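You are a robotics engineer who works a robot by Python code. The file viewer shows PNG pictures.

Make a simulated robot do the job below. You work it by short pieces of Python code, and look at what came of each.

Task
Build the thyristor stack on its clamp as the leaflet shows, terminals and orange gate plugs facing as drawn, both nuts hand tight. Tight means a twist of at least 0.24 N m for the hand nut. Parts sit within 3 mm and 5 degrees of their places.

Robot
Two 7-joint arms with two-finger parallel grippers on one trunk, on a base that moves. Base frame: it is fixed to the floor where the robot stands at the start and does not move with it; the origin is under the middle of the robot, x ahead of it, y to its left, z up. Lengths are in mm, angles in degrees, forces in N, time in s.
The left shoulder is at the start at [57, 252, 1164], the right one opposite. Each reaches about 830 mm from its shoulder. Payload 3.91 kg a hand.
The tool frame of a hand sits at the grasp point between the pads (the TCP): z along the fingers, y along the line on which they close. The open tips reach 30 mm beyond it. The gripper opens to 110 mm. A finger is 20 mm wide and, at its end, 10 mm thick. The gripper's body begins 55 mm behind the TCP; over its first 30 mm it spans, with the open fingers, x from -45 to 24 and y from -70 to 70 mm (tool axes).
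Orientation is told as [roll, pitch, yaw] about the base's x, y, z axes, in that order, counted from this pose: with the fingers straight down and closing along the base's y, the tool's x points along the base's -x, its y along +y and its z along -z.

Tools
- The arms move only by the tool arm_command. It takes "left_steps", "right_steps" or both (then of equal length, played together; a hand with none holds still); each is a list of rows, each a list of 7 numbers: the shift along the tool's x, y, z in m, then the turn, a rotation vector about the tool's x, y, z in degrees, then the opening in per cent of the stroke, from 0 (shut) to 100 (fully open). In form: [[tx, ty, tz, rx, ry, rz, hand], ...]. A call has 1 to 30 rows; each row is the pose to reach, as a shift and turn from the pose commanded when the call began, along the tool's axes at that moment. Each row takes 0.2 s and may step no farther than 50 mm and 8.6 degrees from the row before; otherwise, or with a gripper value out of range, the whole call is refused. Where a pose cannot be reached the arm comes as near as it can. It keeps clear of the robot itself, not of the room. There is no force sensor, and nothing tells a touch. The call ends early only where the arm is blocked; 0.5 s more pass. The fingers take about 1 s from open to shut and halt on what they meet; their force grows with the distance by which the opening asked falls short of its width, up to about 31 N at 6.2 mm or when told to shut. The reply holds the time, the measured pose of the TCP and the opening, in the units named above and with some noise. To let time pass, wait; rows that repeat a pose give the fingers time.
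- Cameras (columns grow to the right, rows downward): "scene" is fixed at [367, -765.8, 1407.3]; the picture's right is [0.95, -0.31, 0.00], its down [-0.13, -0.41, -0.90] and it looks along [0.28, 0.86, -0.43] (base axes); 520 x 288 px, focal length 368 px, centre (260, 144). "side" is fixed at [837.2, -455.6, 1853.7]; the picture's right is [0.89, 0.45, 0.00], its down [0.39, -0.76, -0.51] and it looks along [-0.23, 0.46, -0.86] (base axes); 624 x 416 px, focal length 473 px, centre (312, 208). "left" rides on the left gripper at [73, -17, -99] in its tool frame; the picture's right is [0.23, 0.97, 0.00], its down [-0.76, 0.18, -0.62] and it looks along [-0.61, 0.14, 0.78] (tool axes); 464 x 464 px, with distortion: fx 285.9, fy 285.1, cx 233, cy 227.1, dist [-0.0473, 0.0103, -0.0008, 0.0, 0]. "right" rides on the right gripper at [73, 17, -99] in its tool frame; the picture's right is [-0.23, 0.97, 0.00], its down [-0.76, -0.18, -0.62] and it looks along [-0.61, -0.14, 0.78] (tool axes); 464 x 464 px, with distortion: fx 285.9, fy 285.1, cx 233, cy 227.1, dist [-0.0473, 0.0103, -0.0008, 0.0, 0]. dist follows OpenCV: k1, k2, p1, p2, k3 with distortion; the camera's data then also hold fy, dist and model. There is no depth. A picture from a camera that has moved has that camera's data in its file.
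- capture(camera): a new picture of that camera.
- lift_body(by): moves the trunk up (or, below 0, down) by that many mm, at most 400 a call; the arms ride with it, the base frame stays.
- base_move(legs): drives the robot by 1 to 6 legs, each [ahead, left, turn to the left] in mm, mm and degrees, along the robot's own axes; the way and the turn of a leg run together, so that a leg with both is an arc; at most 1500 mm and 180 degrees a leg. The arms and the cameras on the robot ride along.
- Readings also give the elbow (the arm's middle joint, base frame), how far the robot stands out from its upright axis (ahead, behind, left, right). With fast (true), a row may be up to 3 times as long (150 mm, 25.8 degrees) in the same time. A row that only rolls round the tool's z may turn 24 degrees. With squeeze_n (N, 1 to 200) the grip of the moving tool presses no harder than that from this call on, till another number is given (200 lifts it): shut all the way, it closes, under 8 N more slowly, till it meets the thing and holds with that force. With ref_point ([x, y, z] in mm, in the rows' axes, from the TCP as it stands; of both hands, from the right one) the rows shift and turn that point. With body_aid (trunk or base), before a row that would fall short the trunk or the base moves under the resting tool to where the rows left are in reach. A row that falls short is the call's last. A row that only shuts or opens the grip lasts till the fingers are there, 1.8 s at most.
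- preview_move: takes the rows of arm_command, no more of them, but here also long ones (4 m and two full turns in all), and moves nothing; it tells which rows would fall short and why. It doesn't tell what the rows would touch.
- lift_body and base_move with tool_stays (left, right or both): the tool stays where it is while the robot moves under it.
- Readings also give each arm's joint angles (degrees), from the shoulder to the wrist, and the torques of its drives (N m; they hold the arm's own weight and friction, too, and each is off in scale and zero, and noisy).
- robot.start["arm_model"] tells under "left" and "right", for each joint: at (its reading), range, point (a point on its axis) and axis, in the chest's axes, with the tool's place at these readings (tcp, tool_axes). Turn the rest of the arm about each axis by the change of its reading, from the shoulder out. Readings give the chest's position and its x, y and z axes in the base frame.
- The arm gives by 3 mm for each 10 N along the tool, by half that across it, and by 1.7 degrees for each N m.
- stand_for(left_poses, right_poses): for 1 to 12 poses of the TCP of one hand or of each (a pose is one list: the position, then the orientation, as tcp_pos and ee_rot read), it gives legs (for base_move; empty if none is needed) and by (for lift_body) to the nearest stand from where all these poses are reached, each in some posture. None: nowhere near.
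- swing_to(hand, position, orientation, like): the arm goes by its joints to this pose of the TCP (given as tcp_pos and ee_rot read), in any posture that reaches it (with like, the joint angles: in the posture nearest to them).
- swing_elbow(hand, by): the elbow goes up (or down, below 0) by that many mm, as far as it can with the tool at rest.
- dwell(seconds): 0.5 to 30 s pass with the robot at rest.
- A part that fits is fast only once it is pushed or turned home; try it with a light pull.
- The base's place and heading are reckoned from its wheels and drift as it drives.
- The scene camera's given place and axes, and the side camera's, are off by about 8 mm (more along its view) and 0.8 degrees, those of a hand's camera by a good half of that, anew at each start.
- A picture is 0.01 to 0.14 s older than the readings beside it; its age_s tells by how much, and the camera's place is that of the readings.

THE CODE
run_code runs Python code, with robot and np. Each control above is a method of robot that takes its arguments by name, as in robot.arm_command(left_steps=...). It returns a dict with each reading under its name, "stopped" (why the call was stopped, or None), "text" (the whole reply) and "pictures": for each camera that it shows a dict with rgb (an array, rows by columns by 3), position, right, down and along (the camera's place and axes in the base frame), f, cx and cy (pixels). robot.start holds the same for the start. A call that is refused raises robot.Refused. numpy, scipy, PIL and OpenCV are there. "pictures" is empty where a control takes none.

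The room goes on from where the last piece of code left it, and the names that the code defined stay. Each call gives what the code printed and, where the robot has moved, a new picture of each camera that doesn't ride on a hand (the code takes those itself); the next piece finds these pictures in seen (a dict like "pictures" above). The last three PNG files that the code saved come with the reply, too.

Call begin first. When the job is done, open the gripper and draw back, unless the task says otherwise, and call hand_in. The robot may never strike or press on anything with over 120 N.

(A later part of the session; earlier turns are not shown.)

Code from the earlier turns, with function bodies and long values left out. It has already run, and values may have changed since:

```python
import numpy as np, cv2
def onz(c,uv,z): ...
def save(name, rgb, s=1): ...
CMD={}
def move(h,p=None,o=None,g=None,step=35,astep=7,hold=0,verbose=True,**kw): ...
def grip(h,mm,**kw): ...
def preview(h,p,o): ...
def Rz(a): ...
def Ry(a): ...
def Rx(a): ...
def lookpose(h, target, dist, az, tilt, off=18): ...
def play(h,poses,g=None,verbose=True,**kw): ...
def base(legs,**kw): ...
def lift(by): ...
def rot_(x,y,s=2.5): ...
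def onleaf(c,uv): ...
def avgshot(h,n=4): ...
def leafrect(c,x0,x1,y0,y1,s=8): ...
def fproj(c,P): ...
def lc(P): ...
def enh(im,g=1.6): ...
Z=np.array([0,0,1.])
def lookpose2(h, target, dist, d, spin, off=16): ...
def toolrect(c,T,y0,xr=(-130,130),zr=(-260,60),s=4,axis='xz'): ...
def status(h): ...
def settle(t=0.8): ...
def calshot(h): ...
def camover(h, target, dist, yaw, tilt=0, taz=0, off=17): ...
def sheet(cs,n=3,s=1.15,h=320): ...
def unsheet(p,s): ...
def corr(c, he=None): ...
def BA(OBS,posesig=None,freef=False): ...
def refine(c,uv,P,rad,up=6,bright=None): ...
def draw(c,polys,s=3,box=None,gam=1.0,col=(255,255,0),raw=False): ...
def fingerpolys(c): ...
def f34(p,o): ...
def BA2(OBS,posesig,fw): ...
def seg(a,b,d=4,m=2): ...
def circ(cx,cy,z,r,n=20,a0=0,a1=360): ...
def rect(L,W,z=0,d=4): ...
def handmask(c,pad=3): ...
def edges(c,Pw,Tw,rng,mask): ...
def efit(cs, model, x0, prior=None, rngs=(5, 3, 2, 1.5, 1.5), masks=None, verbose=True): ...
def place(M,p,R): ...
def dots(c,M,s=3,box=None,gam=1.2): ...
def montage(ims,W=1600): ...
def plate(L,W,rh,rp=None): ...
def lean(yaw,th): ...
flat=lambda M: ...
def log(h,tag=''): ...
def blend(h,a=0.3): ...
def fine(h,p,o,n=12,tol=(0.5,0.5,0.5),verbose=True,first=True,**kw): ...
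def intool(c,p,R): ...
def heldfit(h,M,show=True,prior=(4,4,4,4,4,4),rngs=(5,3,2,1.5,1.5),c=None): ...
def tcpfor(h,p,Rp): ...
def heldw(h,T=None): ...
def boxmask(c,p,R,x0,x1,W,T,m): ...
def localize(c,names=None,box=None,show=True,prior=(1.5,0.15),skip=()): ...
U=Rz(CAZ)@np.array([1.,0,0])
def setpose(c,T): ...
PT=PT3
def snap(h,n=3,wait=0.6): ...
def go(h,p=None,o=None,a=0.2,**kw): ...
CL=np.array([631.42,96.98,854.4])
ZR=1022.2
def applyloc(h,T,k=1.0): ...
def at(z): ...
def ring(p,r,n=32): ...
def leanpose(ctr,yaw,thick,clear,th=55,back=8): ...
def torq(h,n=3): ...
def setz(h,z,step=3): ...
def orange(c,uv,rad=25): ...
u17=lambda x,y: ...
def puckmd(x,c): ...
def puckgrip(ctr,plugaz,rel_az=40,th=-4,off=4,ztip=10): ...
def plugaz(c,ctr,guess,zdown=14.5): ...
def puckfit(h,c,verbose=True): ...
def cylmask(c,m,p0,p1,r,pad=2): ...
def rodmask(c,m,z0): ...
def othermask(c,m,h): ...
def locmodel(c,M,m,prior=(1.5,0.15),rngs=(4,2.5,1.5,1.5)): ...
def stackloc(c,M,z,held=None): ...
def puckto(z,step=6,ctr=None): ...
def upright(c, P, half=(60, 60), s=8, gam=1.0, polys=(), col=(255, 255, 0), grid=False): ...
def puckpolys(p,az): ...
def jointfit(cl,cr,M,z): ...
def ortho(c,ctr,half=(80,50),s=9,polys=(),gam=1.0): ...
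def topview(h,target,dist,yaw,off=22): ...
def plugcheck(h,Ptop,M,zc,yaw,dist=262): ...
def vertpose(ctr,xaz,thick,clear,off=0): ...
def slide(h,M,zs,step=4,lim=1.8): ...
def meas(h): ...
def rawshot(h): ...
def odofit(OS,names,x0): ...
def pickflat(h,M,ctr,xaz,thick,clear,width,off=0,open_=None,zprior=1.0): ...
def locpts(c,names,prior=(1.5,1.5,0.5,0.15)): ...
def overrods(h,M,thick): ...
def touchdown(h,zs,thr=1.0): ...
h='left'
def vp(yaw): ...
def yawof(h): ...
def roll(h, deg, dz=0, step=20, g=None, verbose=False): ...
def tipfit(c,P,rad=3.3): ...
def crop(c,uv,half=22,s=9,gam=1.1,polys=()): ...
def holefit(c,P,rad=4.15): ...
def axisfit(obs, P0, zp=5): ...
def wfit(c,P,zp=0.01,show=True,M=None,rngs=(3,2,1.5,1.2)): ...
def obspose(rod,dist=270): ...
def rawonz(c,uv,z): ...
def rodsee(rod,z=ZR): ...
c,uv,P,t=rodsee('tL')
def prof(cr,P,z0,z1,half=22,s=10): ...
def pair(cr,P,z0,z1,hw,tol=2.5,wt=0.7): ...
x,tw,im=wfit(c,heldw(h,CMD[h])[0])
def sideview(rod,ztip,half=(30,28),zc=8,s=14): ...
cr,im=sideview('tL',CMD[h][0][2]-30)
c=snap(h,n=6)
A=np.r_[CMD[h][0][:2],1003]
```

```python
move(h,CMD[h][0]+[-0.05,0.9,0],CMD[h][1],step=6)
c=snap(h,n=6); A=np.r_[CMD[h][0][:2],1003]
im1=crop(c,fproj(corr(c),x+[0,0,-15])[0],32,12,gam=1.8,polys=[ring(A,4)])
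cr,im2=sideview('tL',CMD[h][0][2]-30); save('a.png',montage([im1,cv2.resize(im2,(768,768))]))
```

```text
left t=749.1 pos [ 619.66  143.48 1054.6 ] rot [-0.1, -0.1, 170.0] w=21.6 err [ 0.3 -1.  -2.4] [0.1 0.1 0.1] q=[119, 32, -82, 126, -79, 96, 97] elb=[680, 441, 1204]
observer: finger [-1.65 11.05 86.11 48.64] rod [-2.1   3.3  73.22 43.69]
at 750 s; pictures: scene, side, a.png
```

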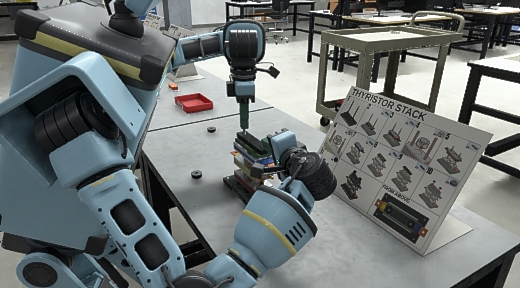

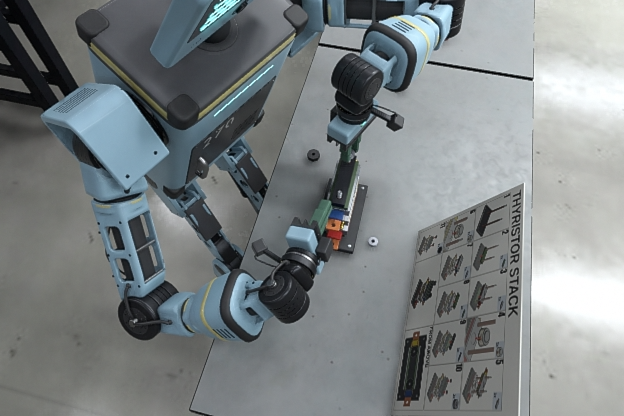

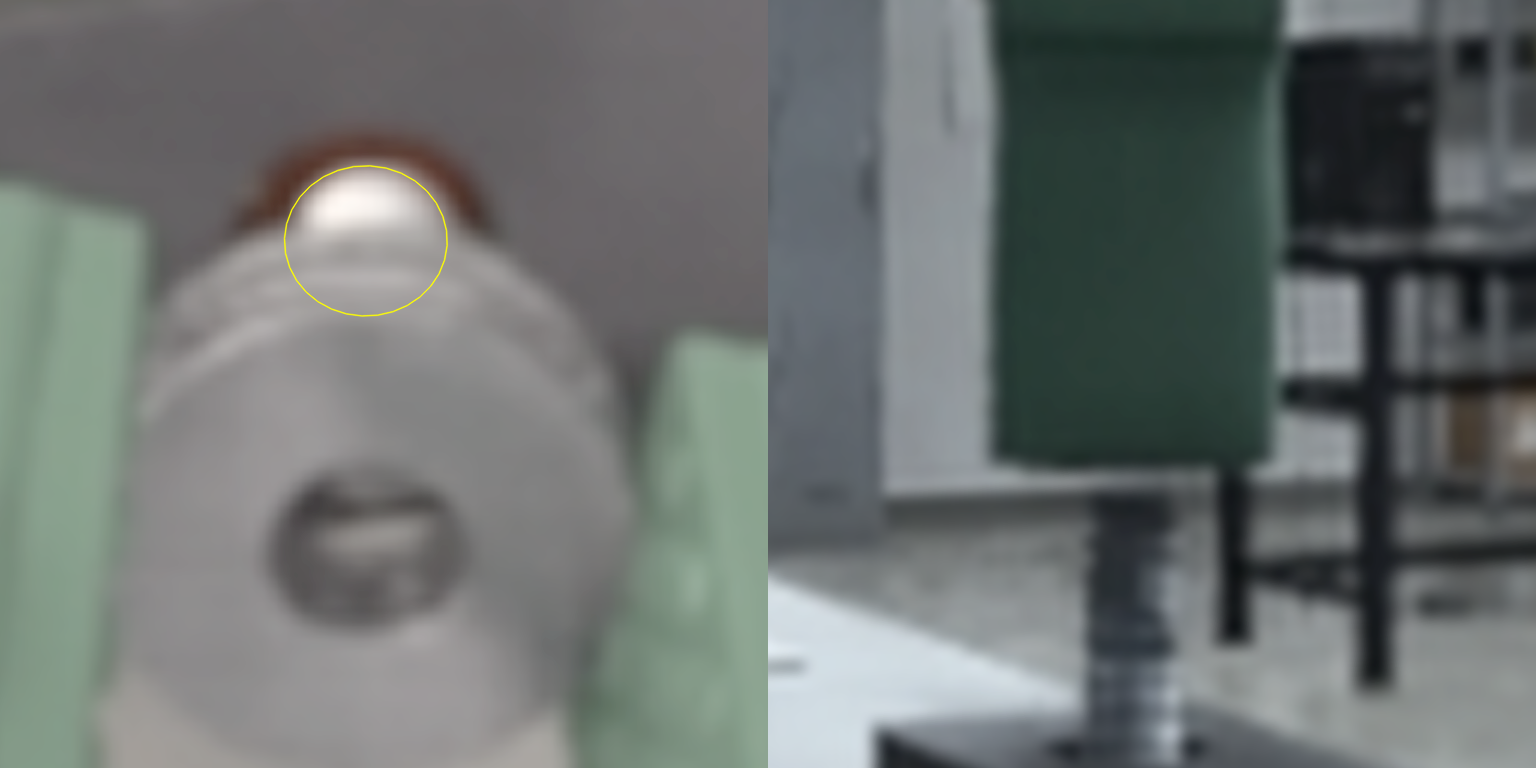

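```python
def descend(rod,dzs,M=None,lim=1.3,thr=2.2,t0=None):
    t0=torq(h,3) if t0 is None else t0; ref=None; ims=[]
    c=snap(h,wait=0); _,ref,_=wfit(c,heldw(h,CMD[h])[0],M=M)
    for dz in dzs:
        move(h,CMD[h][0]-[0,0,dz],CMD[h][1],step=1.5,verbose=False); t=torq(h,2); c=snap(h,wait=0)
        x,tw,im=wfit(c,heldw(h,CMD[h])[0],M=M)
        print('   z',round(CMD[h][0][2],1),'lag',meas(h)[0]-CMD[h][0],'dtorque',t-t0)
        cr=snap('right',n=2,wait=0)
        ims.append(np.vstack([cv2.resize(im,(400,320),interpolation=cv2.INTER_AREA),upright(cr,PT[rod]+[0,0,0],(25,26),8,1.1)]))
        if np.linalg.norm(tw-ref)>lim or (t0-t)[0]>thr: print('HALT'); break
    save('a.png',montage(ims)); return t0
t0=descend('tL',[1.5,1.5,1.5,1.5,2,2])
```

```text
part [ 619.58  144.62 1033.4 ] in tool [ 0.22 -0.22 23.6 ] w 21.6
part [ 619.55  144.57 1031.9 ] in tool [ 0.19 -0.16 23.6 ] w 21.4
   z 1055.5 lag [ 0.82 -0.66 -0.5 ] dtorque [ 0.26 -0.    0.29 -0.21  0.03  0.    0.04]
part [ 619.49  144.56 1030.4 ] in tool [ 0.13 -0.15 23.6 ] w 21.4
   z 1054.0 lag [ 0.02  0.04 -0.3 ] dtorque [ 0.36  0.09  0.15 -0.12  0.03  0.03  0.02]
part [ 619.58  144.58 1028.9 ] in tool [ 0.22 -0.18 23.6 ] w 21.4
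   z 1052.5 lag [ 1.22 -0.46 -0.8 ] dtorque [ 0.29 -0.08  0.13 -0.26 -0.    0.06  0.01]
part [ 619.69  144.63 1027.4 ] in tool [ 0.32 -0.25 23.6 ] w 21.4
   z 1051.0 lag [-0.38 -1.16 -0.3 ] dtorque [ 0.25 -0.09  0.18  0.17  0.02 -0.01  0.01]
part [ 619.4   144.58 1025.4 ] in tool [ 0.04 -0.15 23.6 ] w 21.4
   z 1049.0 lag [ 0.53 -1.86 -0.5 ] dtorque [ 0.21 -0.26  0.28  0.11  0.04 -0.05  0.04]
part [ 619.32  144.61 1023.4 ] in tool [-0.04 -0.17 23.6 ] w 21.4
   z 1047.0 lag [ 0.52 -0.66 -1.3 ] dtorque [0.34 0.22 0.38 0.15 0.03 0.05 0.02]
at 760 s; pictures: scene, side, a.png
```

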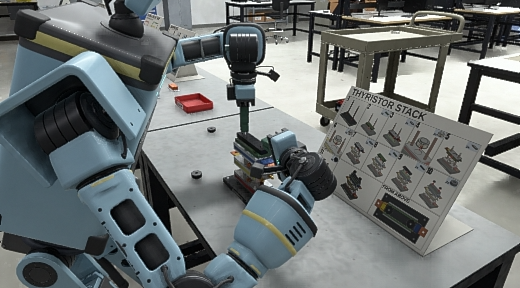

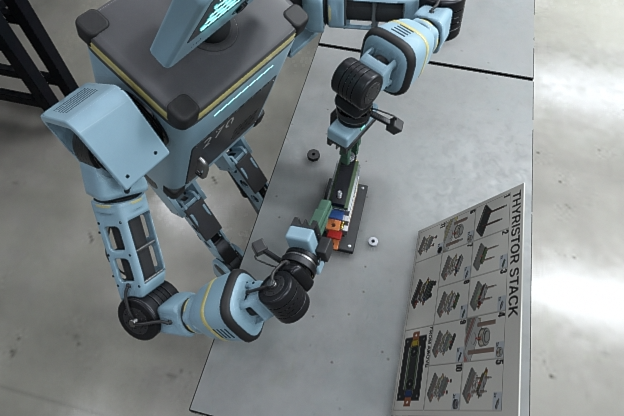

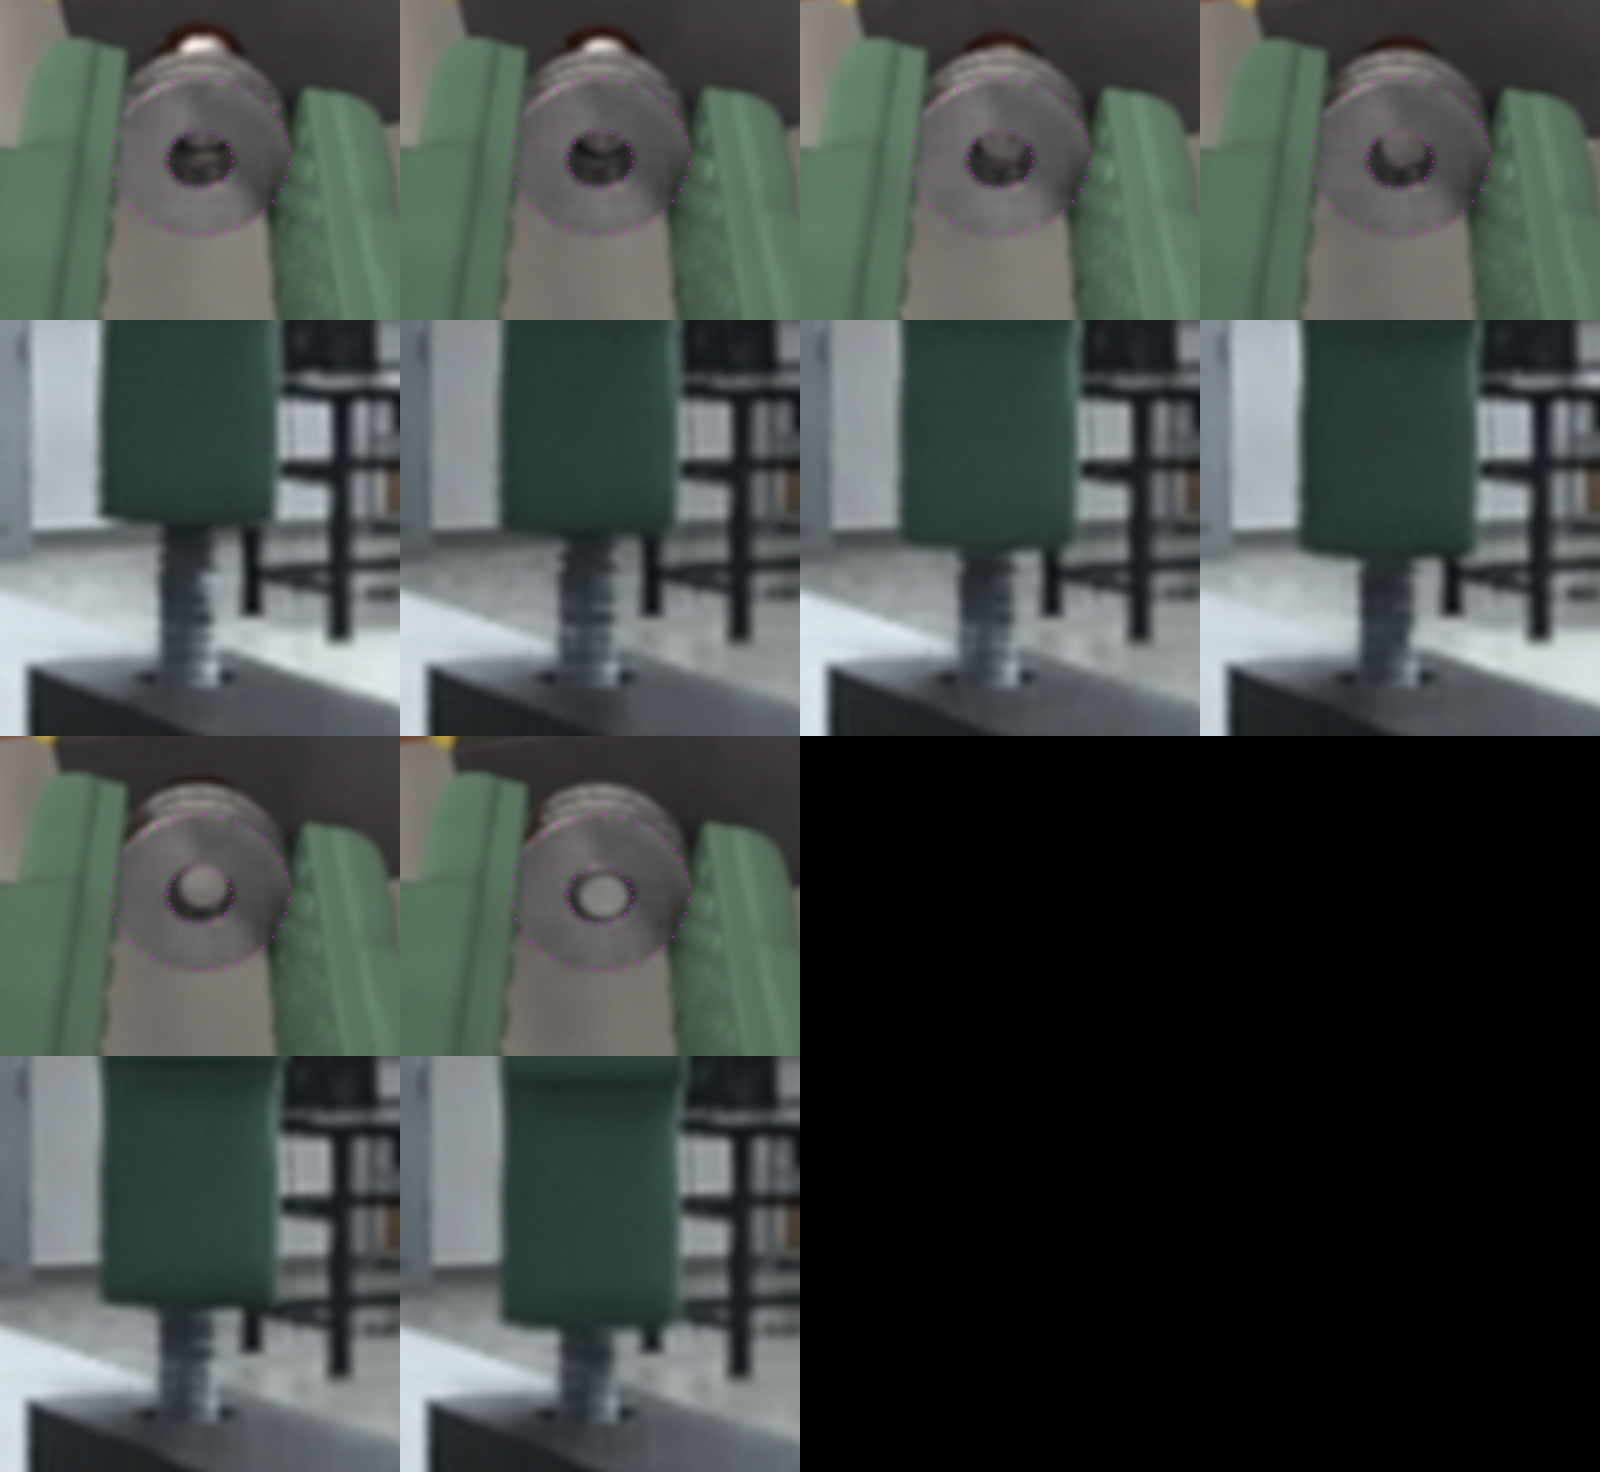

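```python
t0=descend('tL',[3,3,3,1.5,1.2,1.2],thr=1.0,lim=3,t0=t0)
```

```text
part [ 619.6   144.76 1023.4 ] in tool [ 0.21 -0.36 23.6 ] w 21.4
part [ 619.27  144.69 1020.4 ] in tool [-0.1  -0.24 23.6 ] w 21.4
   z 1044.0 lag [ 0.63 -1.66 -1.7 ] dtorque [ 0.41 -0.05  0.28  0.31  0.03  0.02 -0.01]
part [ 619.48  144.93 1017.4 ] in tool [ 0.06 -0.51 23.6 ] w 21.4
   z 1041.0 lag [ 0.13 -1.76 -0.9 ] dtorque [ 0.1   0.78 -0.22 -0.06 -0.08  0.57  0.01]
part [ 619.51  144.75 1014.4 ] in tool [ 0.12 -0.34 23.6 ] w 21.4
   z 1038.0 lag [ 0.62 -1.26 -0.6 ] dtorque [ 0.35 -0.17  0.35  0.43  0.05  0.02  0.05]
part [ 619.44  144.76 1012.9 ] in tool [ 0.05 -0.33 23.6 ] w 21.4
   z 1036.5 lag [ 0.92 -0.96 -0.8 ] dtorque [0.25 0.25 0.25 0.26 0.07 0.   0.04]
part [ 619.46  144.45 1011.7 ] in tool [ 0.12 -0.03 23.6 ] w 21.4
   z 1035.3 lag [ 1.42 -1.06 -0.4 ] dtorque [ 0.01 -0.22  0.13  0.3   0.04  0.01  0.02]
part [ 619.76  145.03 1010.5 ] in tool [ 0.32 -0.65 23.6 ] w 21.4
   z 1034.1 lag [ 1.42 -0.86  0.7 ] dtorque [-0.99  0.54 -0.67  0.8   0.08  0.57  0.03]
at 770 s; pictures: scene, side, a.png
```

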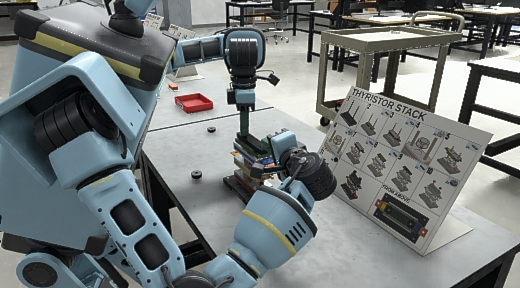

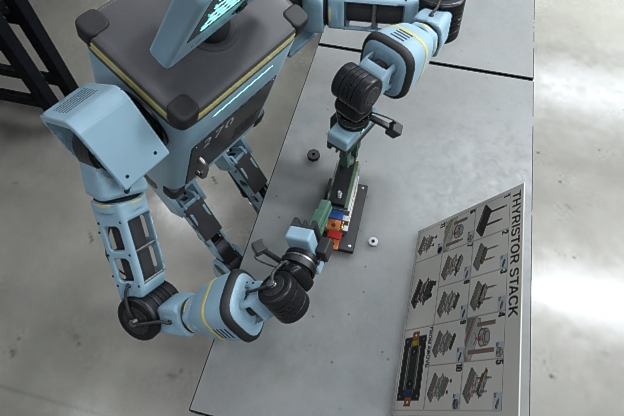

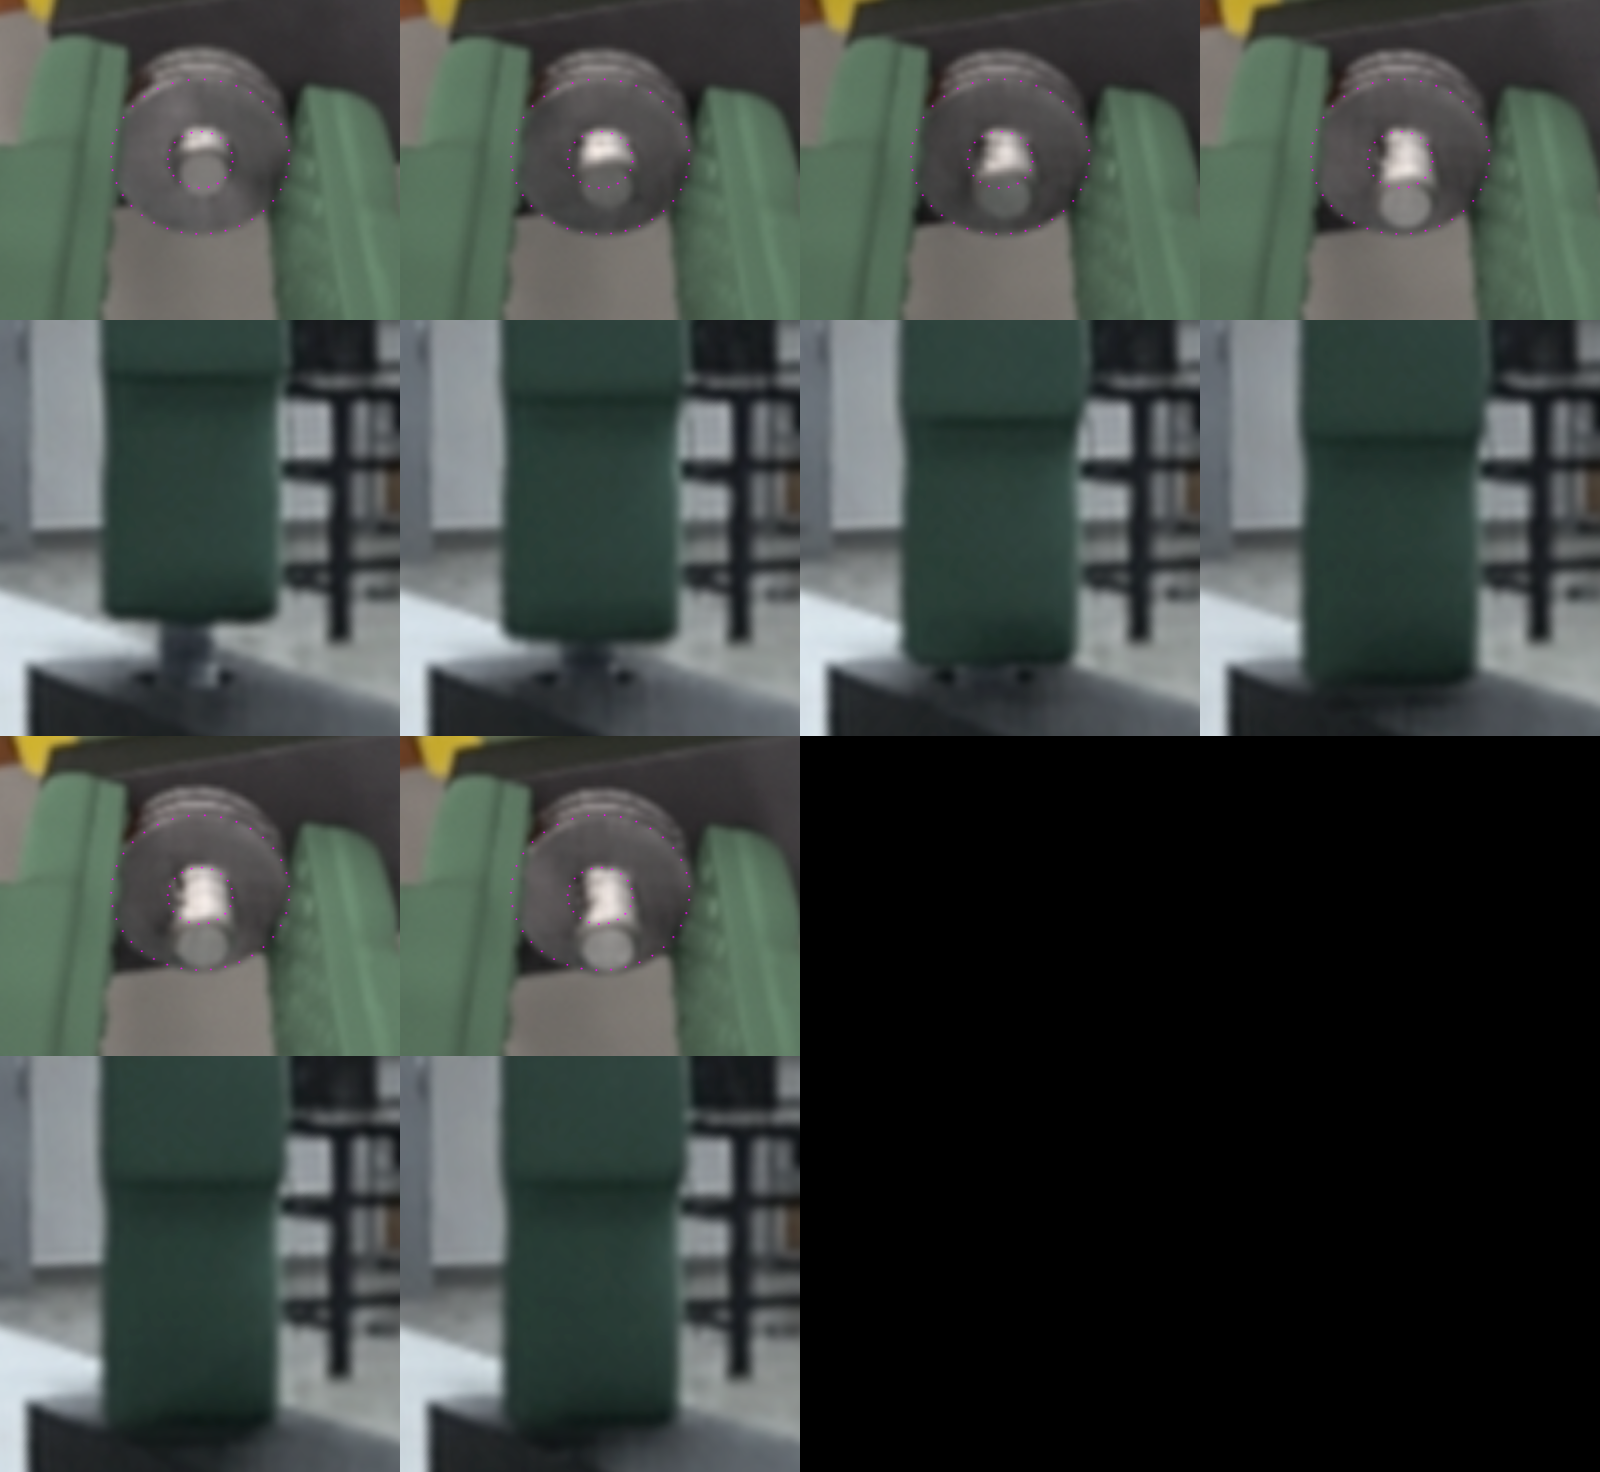

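```python
GOOD={'tL':CMD[h][0].copy()}; print(GOOD)
move(h,CMD[h][0]+[0,0,0.5],CMD[h][1],verbose=False)
grip(h,27); grip(h,40)
move(h,CMD[h][0]+[0,0,40],CMD[h][1],step=6)
c=snap(h); cr=snap('right',wait=0)
save('a.png',montage([crop(c,fproj(corr(c),PT['tL']-[0,0,10])[0],45,8),upright(cr,PT['tL']+[0,0,-5],(30,30),12,1.1)]))
```

```text
{'tL': array([ 619.33,  144.44, 1034.1 ])}
left t=771.2 pos [ 619.06  143.28 1033.5 ] rot [0.0, 0.0, 170.0] w=26.3 err [-0.3 -1.2 -1.1] [-0.   0.   0.1] q=[116, 32, -84, 127, -83, 95, 97] elb=[678, 443, 1195]
left t=772.0 pos [ 619.06  143.38 1033.6 ] rot [-0.1, 0.0, 170.0] w=39.5 err [-0.3 -1.1 -1. ] [ 0.1 -0.   0.1] q=[116, 32, -84, 127, -83, 95, 97] elb=[678, 443, 1195]
left t=773.8 pos [ 619.75  145.58 1074.3 ] rot [0.0, 0.0, 170.0] w=39.5 err [ 0.4  1.1 -0.3] [-0.   0.   0.1] q=[120, 31, -80, 126, -77, 98, 97] elb=[678, 438, 1215]
at 774 s; pictures: scene, side, a.png
```

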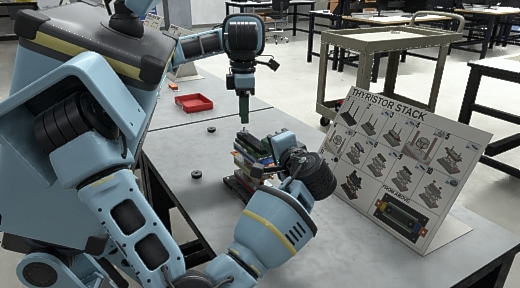

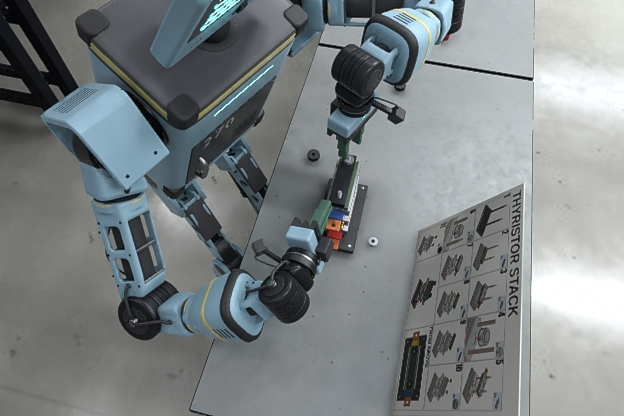

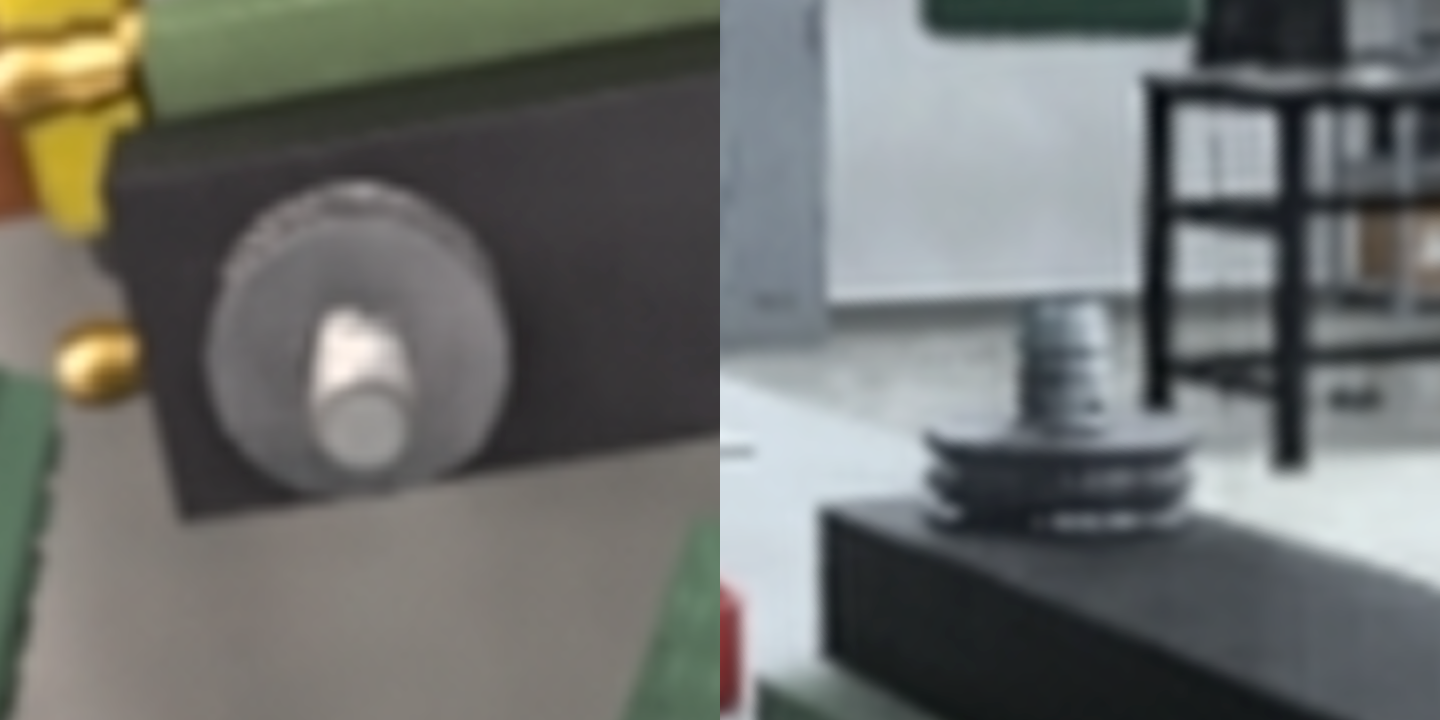

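```python
p,R=obspose('tR',280); preview('right',p,R)
go('right',p,R,a=0.3,step=15)
move(h,CMD[h][0]*[1,1,0]+[0,0,1100],CMD[h][1])
W1=PT['w1'].copy(); W1[2]=846.2
preview(h,np.r_[W1[:2],870],vp(193))
go(h,np.r_[W1[:2],1100],vp(193),a=0.3)
go(h,np.r_[W1[:2],1000],vp(193),a=0.3,step=20)
c=snap(h); save('a.png',draw(c,[W1],2.2,(0,0,464,330),1.1))
cr=snap('right',wait=0); save('b.png',upright(cr,np.r_[CL[:2]+45*U[:2],1000],(150,130),3.5,1.1))
```

```text
every row is in reach
right t=776.4 pos [ 656.88 -119.74 1039.9 ] rot [84.4, -13.4, 7.3] w=3.4 err [-1.1 -1.3 -0.1] [-0.1  0.3  0. ] q=[53, 34, -19, 99, -54, 87, -168] elb=[393, -347, 943]
left t=777.1 pos [ 618.95  144.98 1100.1 ] rot [0.0, 0.0, 170.0] w=39.5 err [-0.4  0.5  0.1] [-0.   0.   0.1] q=[124, 31, -78, 124, -73, 99, 96] elb=[675, 441, 1234]
every row is in reach
left t=778.3 pos [ 728.61   66.   1098.9 ] rot [-0.1, 0.0, -167.4] w=39.5 err [-1.3  0.1 -1.1] [ 0.1  0.  -0.3] q=[124, 18, -83, 93, -79, 99, 100] elb=[688, 364, 1234]
left t=779.6 pos [731.61  66.3  999.2 ] rot [-0.2, -0.1, -167.2] w=39.5 err [ 1.7  0.4 -0.8] [ 0.2  0.1 -0.1] q=[115, 19, -89, 97, -88, 91, 102] elb=[692, 372, 1180]
at 780 s; pictures: scene, side, a.png, b.png
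```

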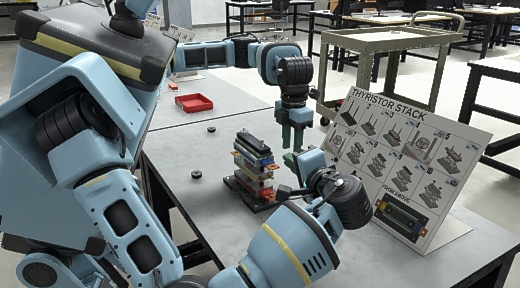

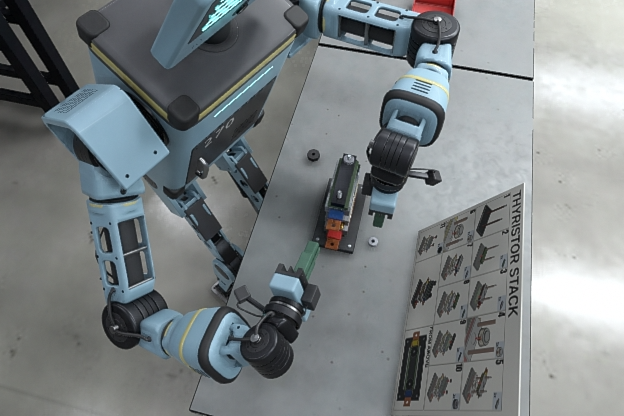

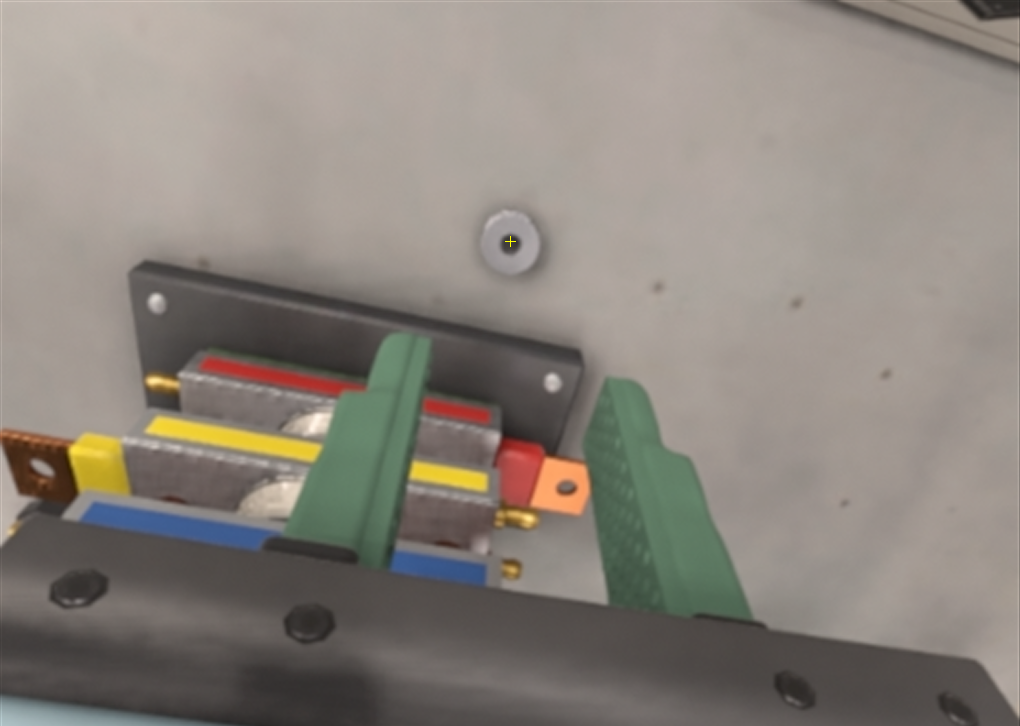

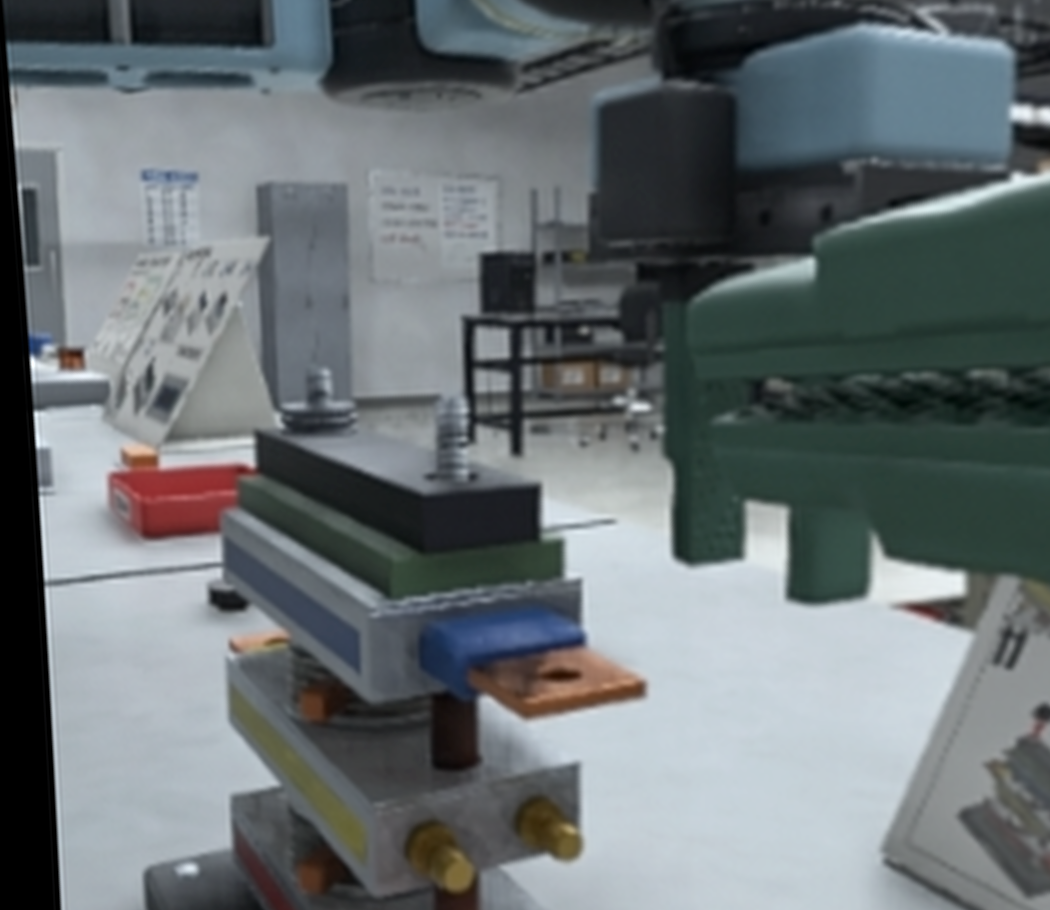

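```python
go(h,np.r_[W1[:2],945],vp(193),a=0.3,step=10)
cr=snap('right'); im1=upright(cr,np.r_[CL[:2]+45*U[:2],980],(110,110),3.5,1.1)
t0=torq(h,2)
move(h,np.r_[W1[:2],915],vp(193),step=6)
cr=snap('right'); im2=upright(cr,np.r_[CL[:2]+45*U[:2],980],(110,110),3.5,1.1)
print(torq(h,2)-t0)
c=snap(h,wait=0); x,t,im=wfit(c,W1,rngs=(5,3,2,1.5,1.2))
save('a.png',montage([im1,im2])); save('b.png',im)
cs=robot.capture(camera='side')['pictures']['side']; save('c.png',cv2.resize(cs['rgb'][120:290,290:460],None,fx=5,fy=5,interpolation=cv2.INTER_CUBIC))
```

```text
left t=781.8 pos [730.71  64.7  943.8 ] rot [-0.1, 0.0, -167.2] w=39.5 err [ 0.8 -1.2 -1.2] [ 0.1  0.  -0.1] q=[110, 19, -93, 96, -93, 86, 102] elb=[692, 366, 1156]
left t=784.8 pos [730.71  65.6  915.3 ] rot [-0.2, 0.0, -167.2] w=39.5 err [ 0.8 -0.3  0.3] [ 0.2  0.  -0.1] q=[108, 19, -95, 95, -96, 84, 101] elb=[692, 366, 1137]
[ 0.41 -0.03  0.06  0.33  0.04  0.01  0.03]
part [728.2   65.76 846.2 ] in tool [-1.71 -0.2  68.8 ] w 39.5
at 786 s; pictures: scene, side, a.png, b.png, c.png
```

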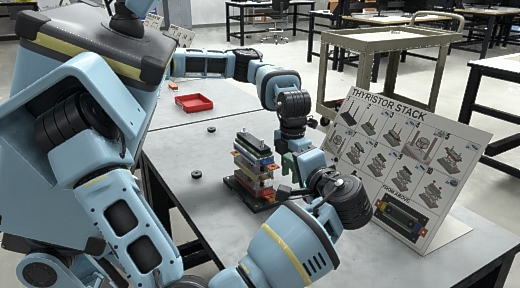

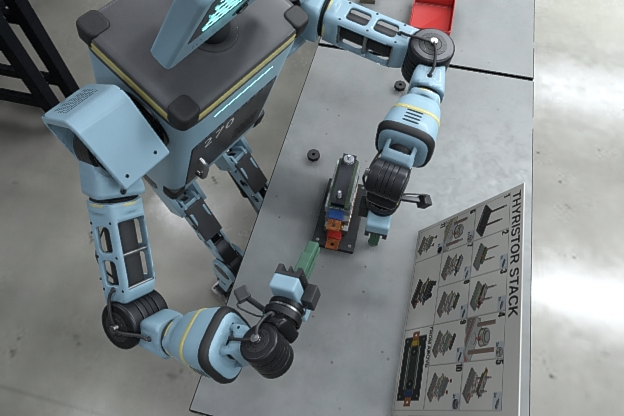

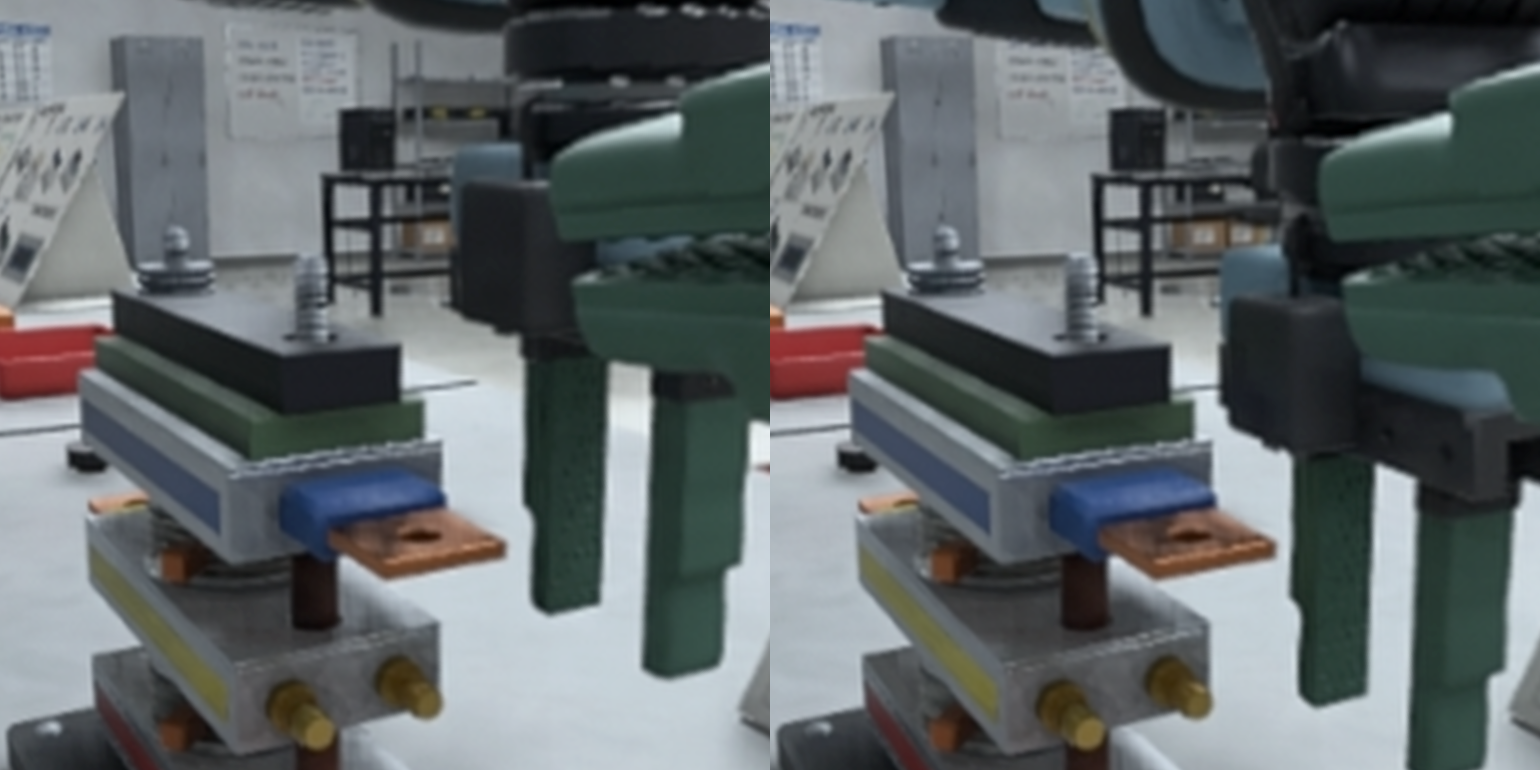

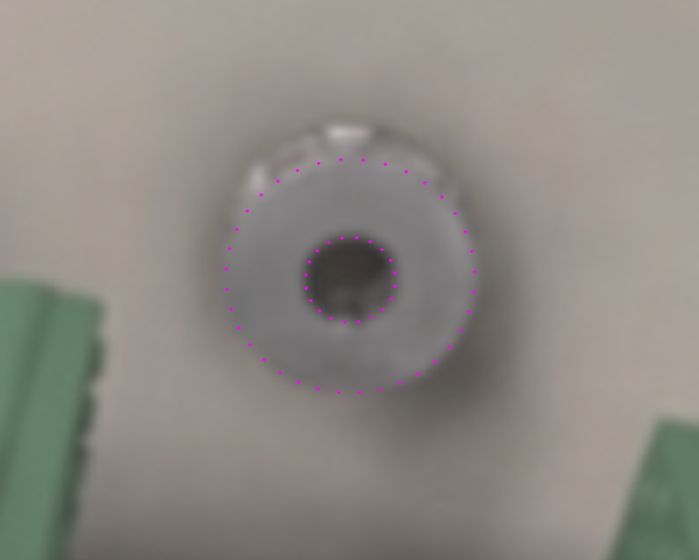

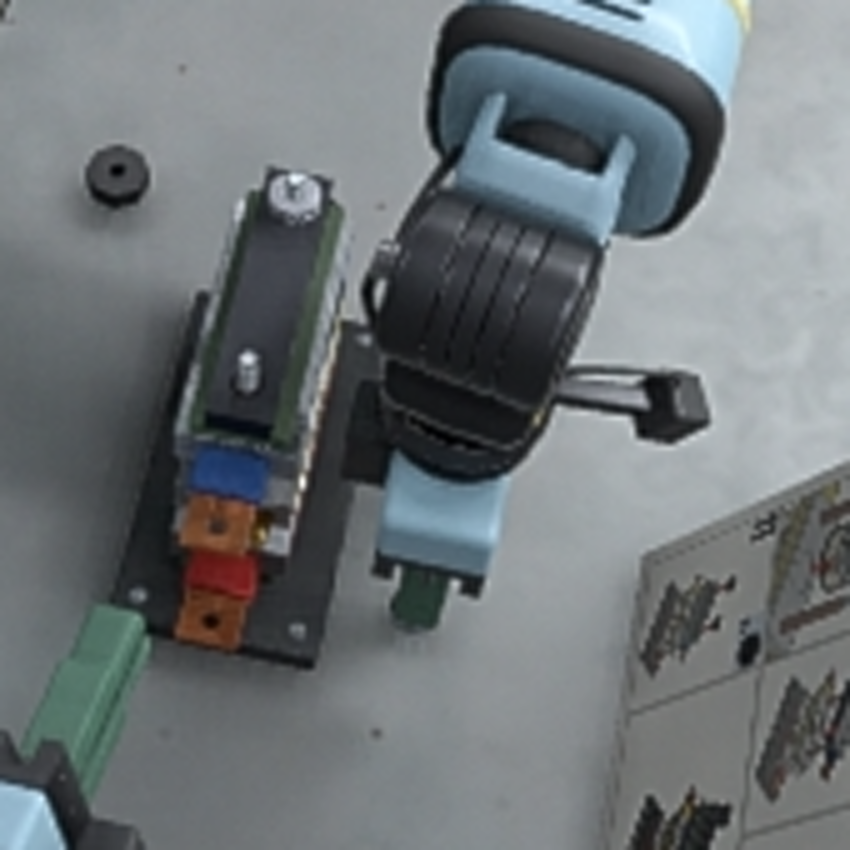

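```python
move(h,np.r_[x[:2],885],vp(193),step=5)
c=snap(h); x,t,im=wfit(c,x)
print(torq(h,2)-t0)
move(h,np.r_[x[:2],874],vp(193),step=3)
c=snap(h); x,t,im=wfit(c,x); wfit(c,x,5)
move(h,np.r_[CMD[h][0][:2]+0.7*(x[:2]-CMD[h][0][:2]),870.2],vp(193),step=2)
c=snap(h); x,t,im=wfit(c,x); wfit(c,x,5)
print(torq(h,2)-t0)
cr=snap('right',wait=0); save('a.png',montage([upright(cr,np.r_[CL[:2]+65*U[:2],930],(110,130),3.5,1.1),upright(cr,W1+[0,0,5],(35,35),11,1.1)])); save('b.png',im)
```

```text
left t=788.0 pos [728.81  66.2  884.5 ] rot [-0.2, 0.0, -167.2] w=39.5 err [ 0.6  0.4 -0.5] [ 0.2  0.  -0.1] q=[105, 18, -96, 95, -98, 82, 101] elb=[690, 363, 1123]
part [729.05  66.   846.2 ] in tool [ 0.88 -0.04 38.8 ] w 39.5
[ 0.27 -0.33  0.1   0.88  0.01 -0.01  0.03]
left t=790.8 pos [728.41  65.   872.6 ] rot [-0.1, -0.1, -167.1] w=39.5 err [-0.6 -1.  -1.4] [0.1 0.1 0. ] q=[104, 18, -97, 94, -100, 81, 101] elb=[688, 362, 1119]
part [729.09  65.41 846.2 ] in tool [-0.1   0.58 27.8 ] w 39.5
part [730.65  66.14 849.59] in tool [ 1.59  0.22 24.41] w 39.5
left t=792.3 pos [729.21  64.9  870.9 ] rot [-0.1, 0.0, -167.2] w=39.5 err [ 0.1 -0.7  0.7] [ 0.1  0.  -0.1] q=[104, 18, -97, 93, -100, 81, 101] elb=[688, 362, 1114]
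part [728.29  65.75 846.2 ] in tool [-0.74 -0.33 24.  ] w 39.5
part [730.48  66.91 849.77] in tool [ 1.67 -0.97 20.43] w 39.5
[ 0.16 -0.45 -0.21  1.12 -0.02 -0.02  0.02]
at 794 s; pictures: scene, side, a.png, b.png
```

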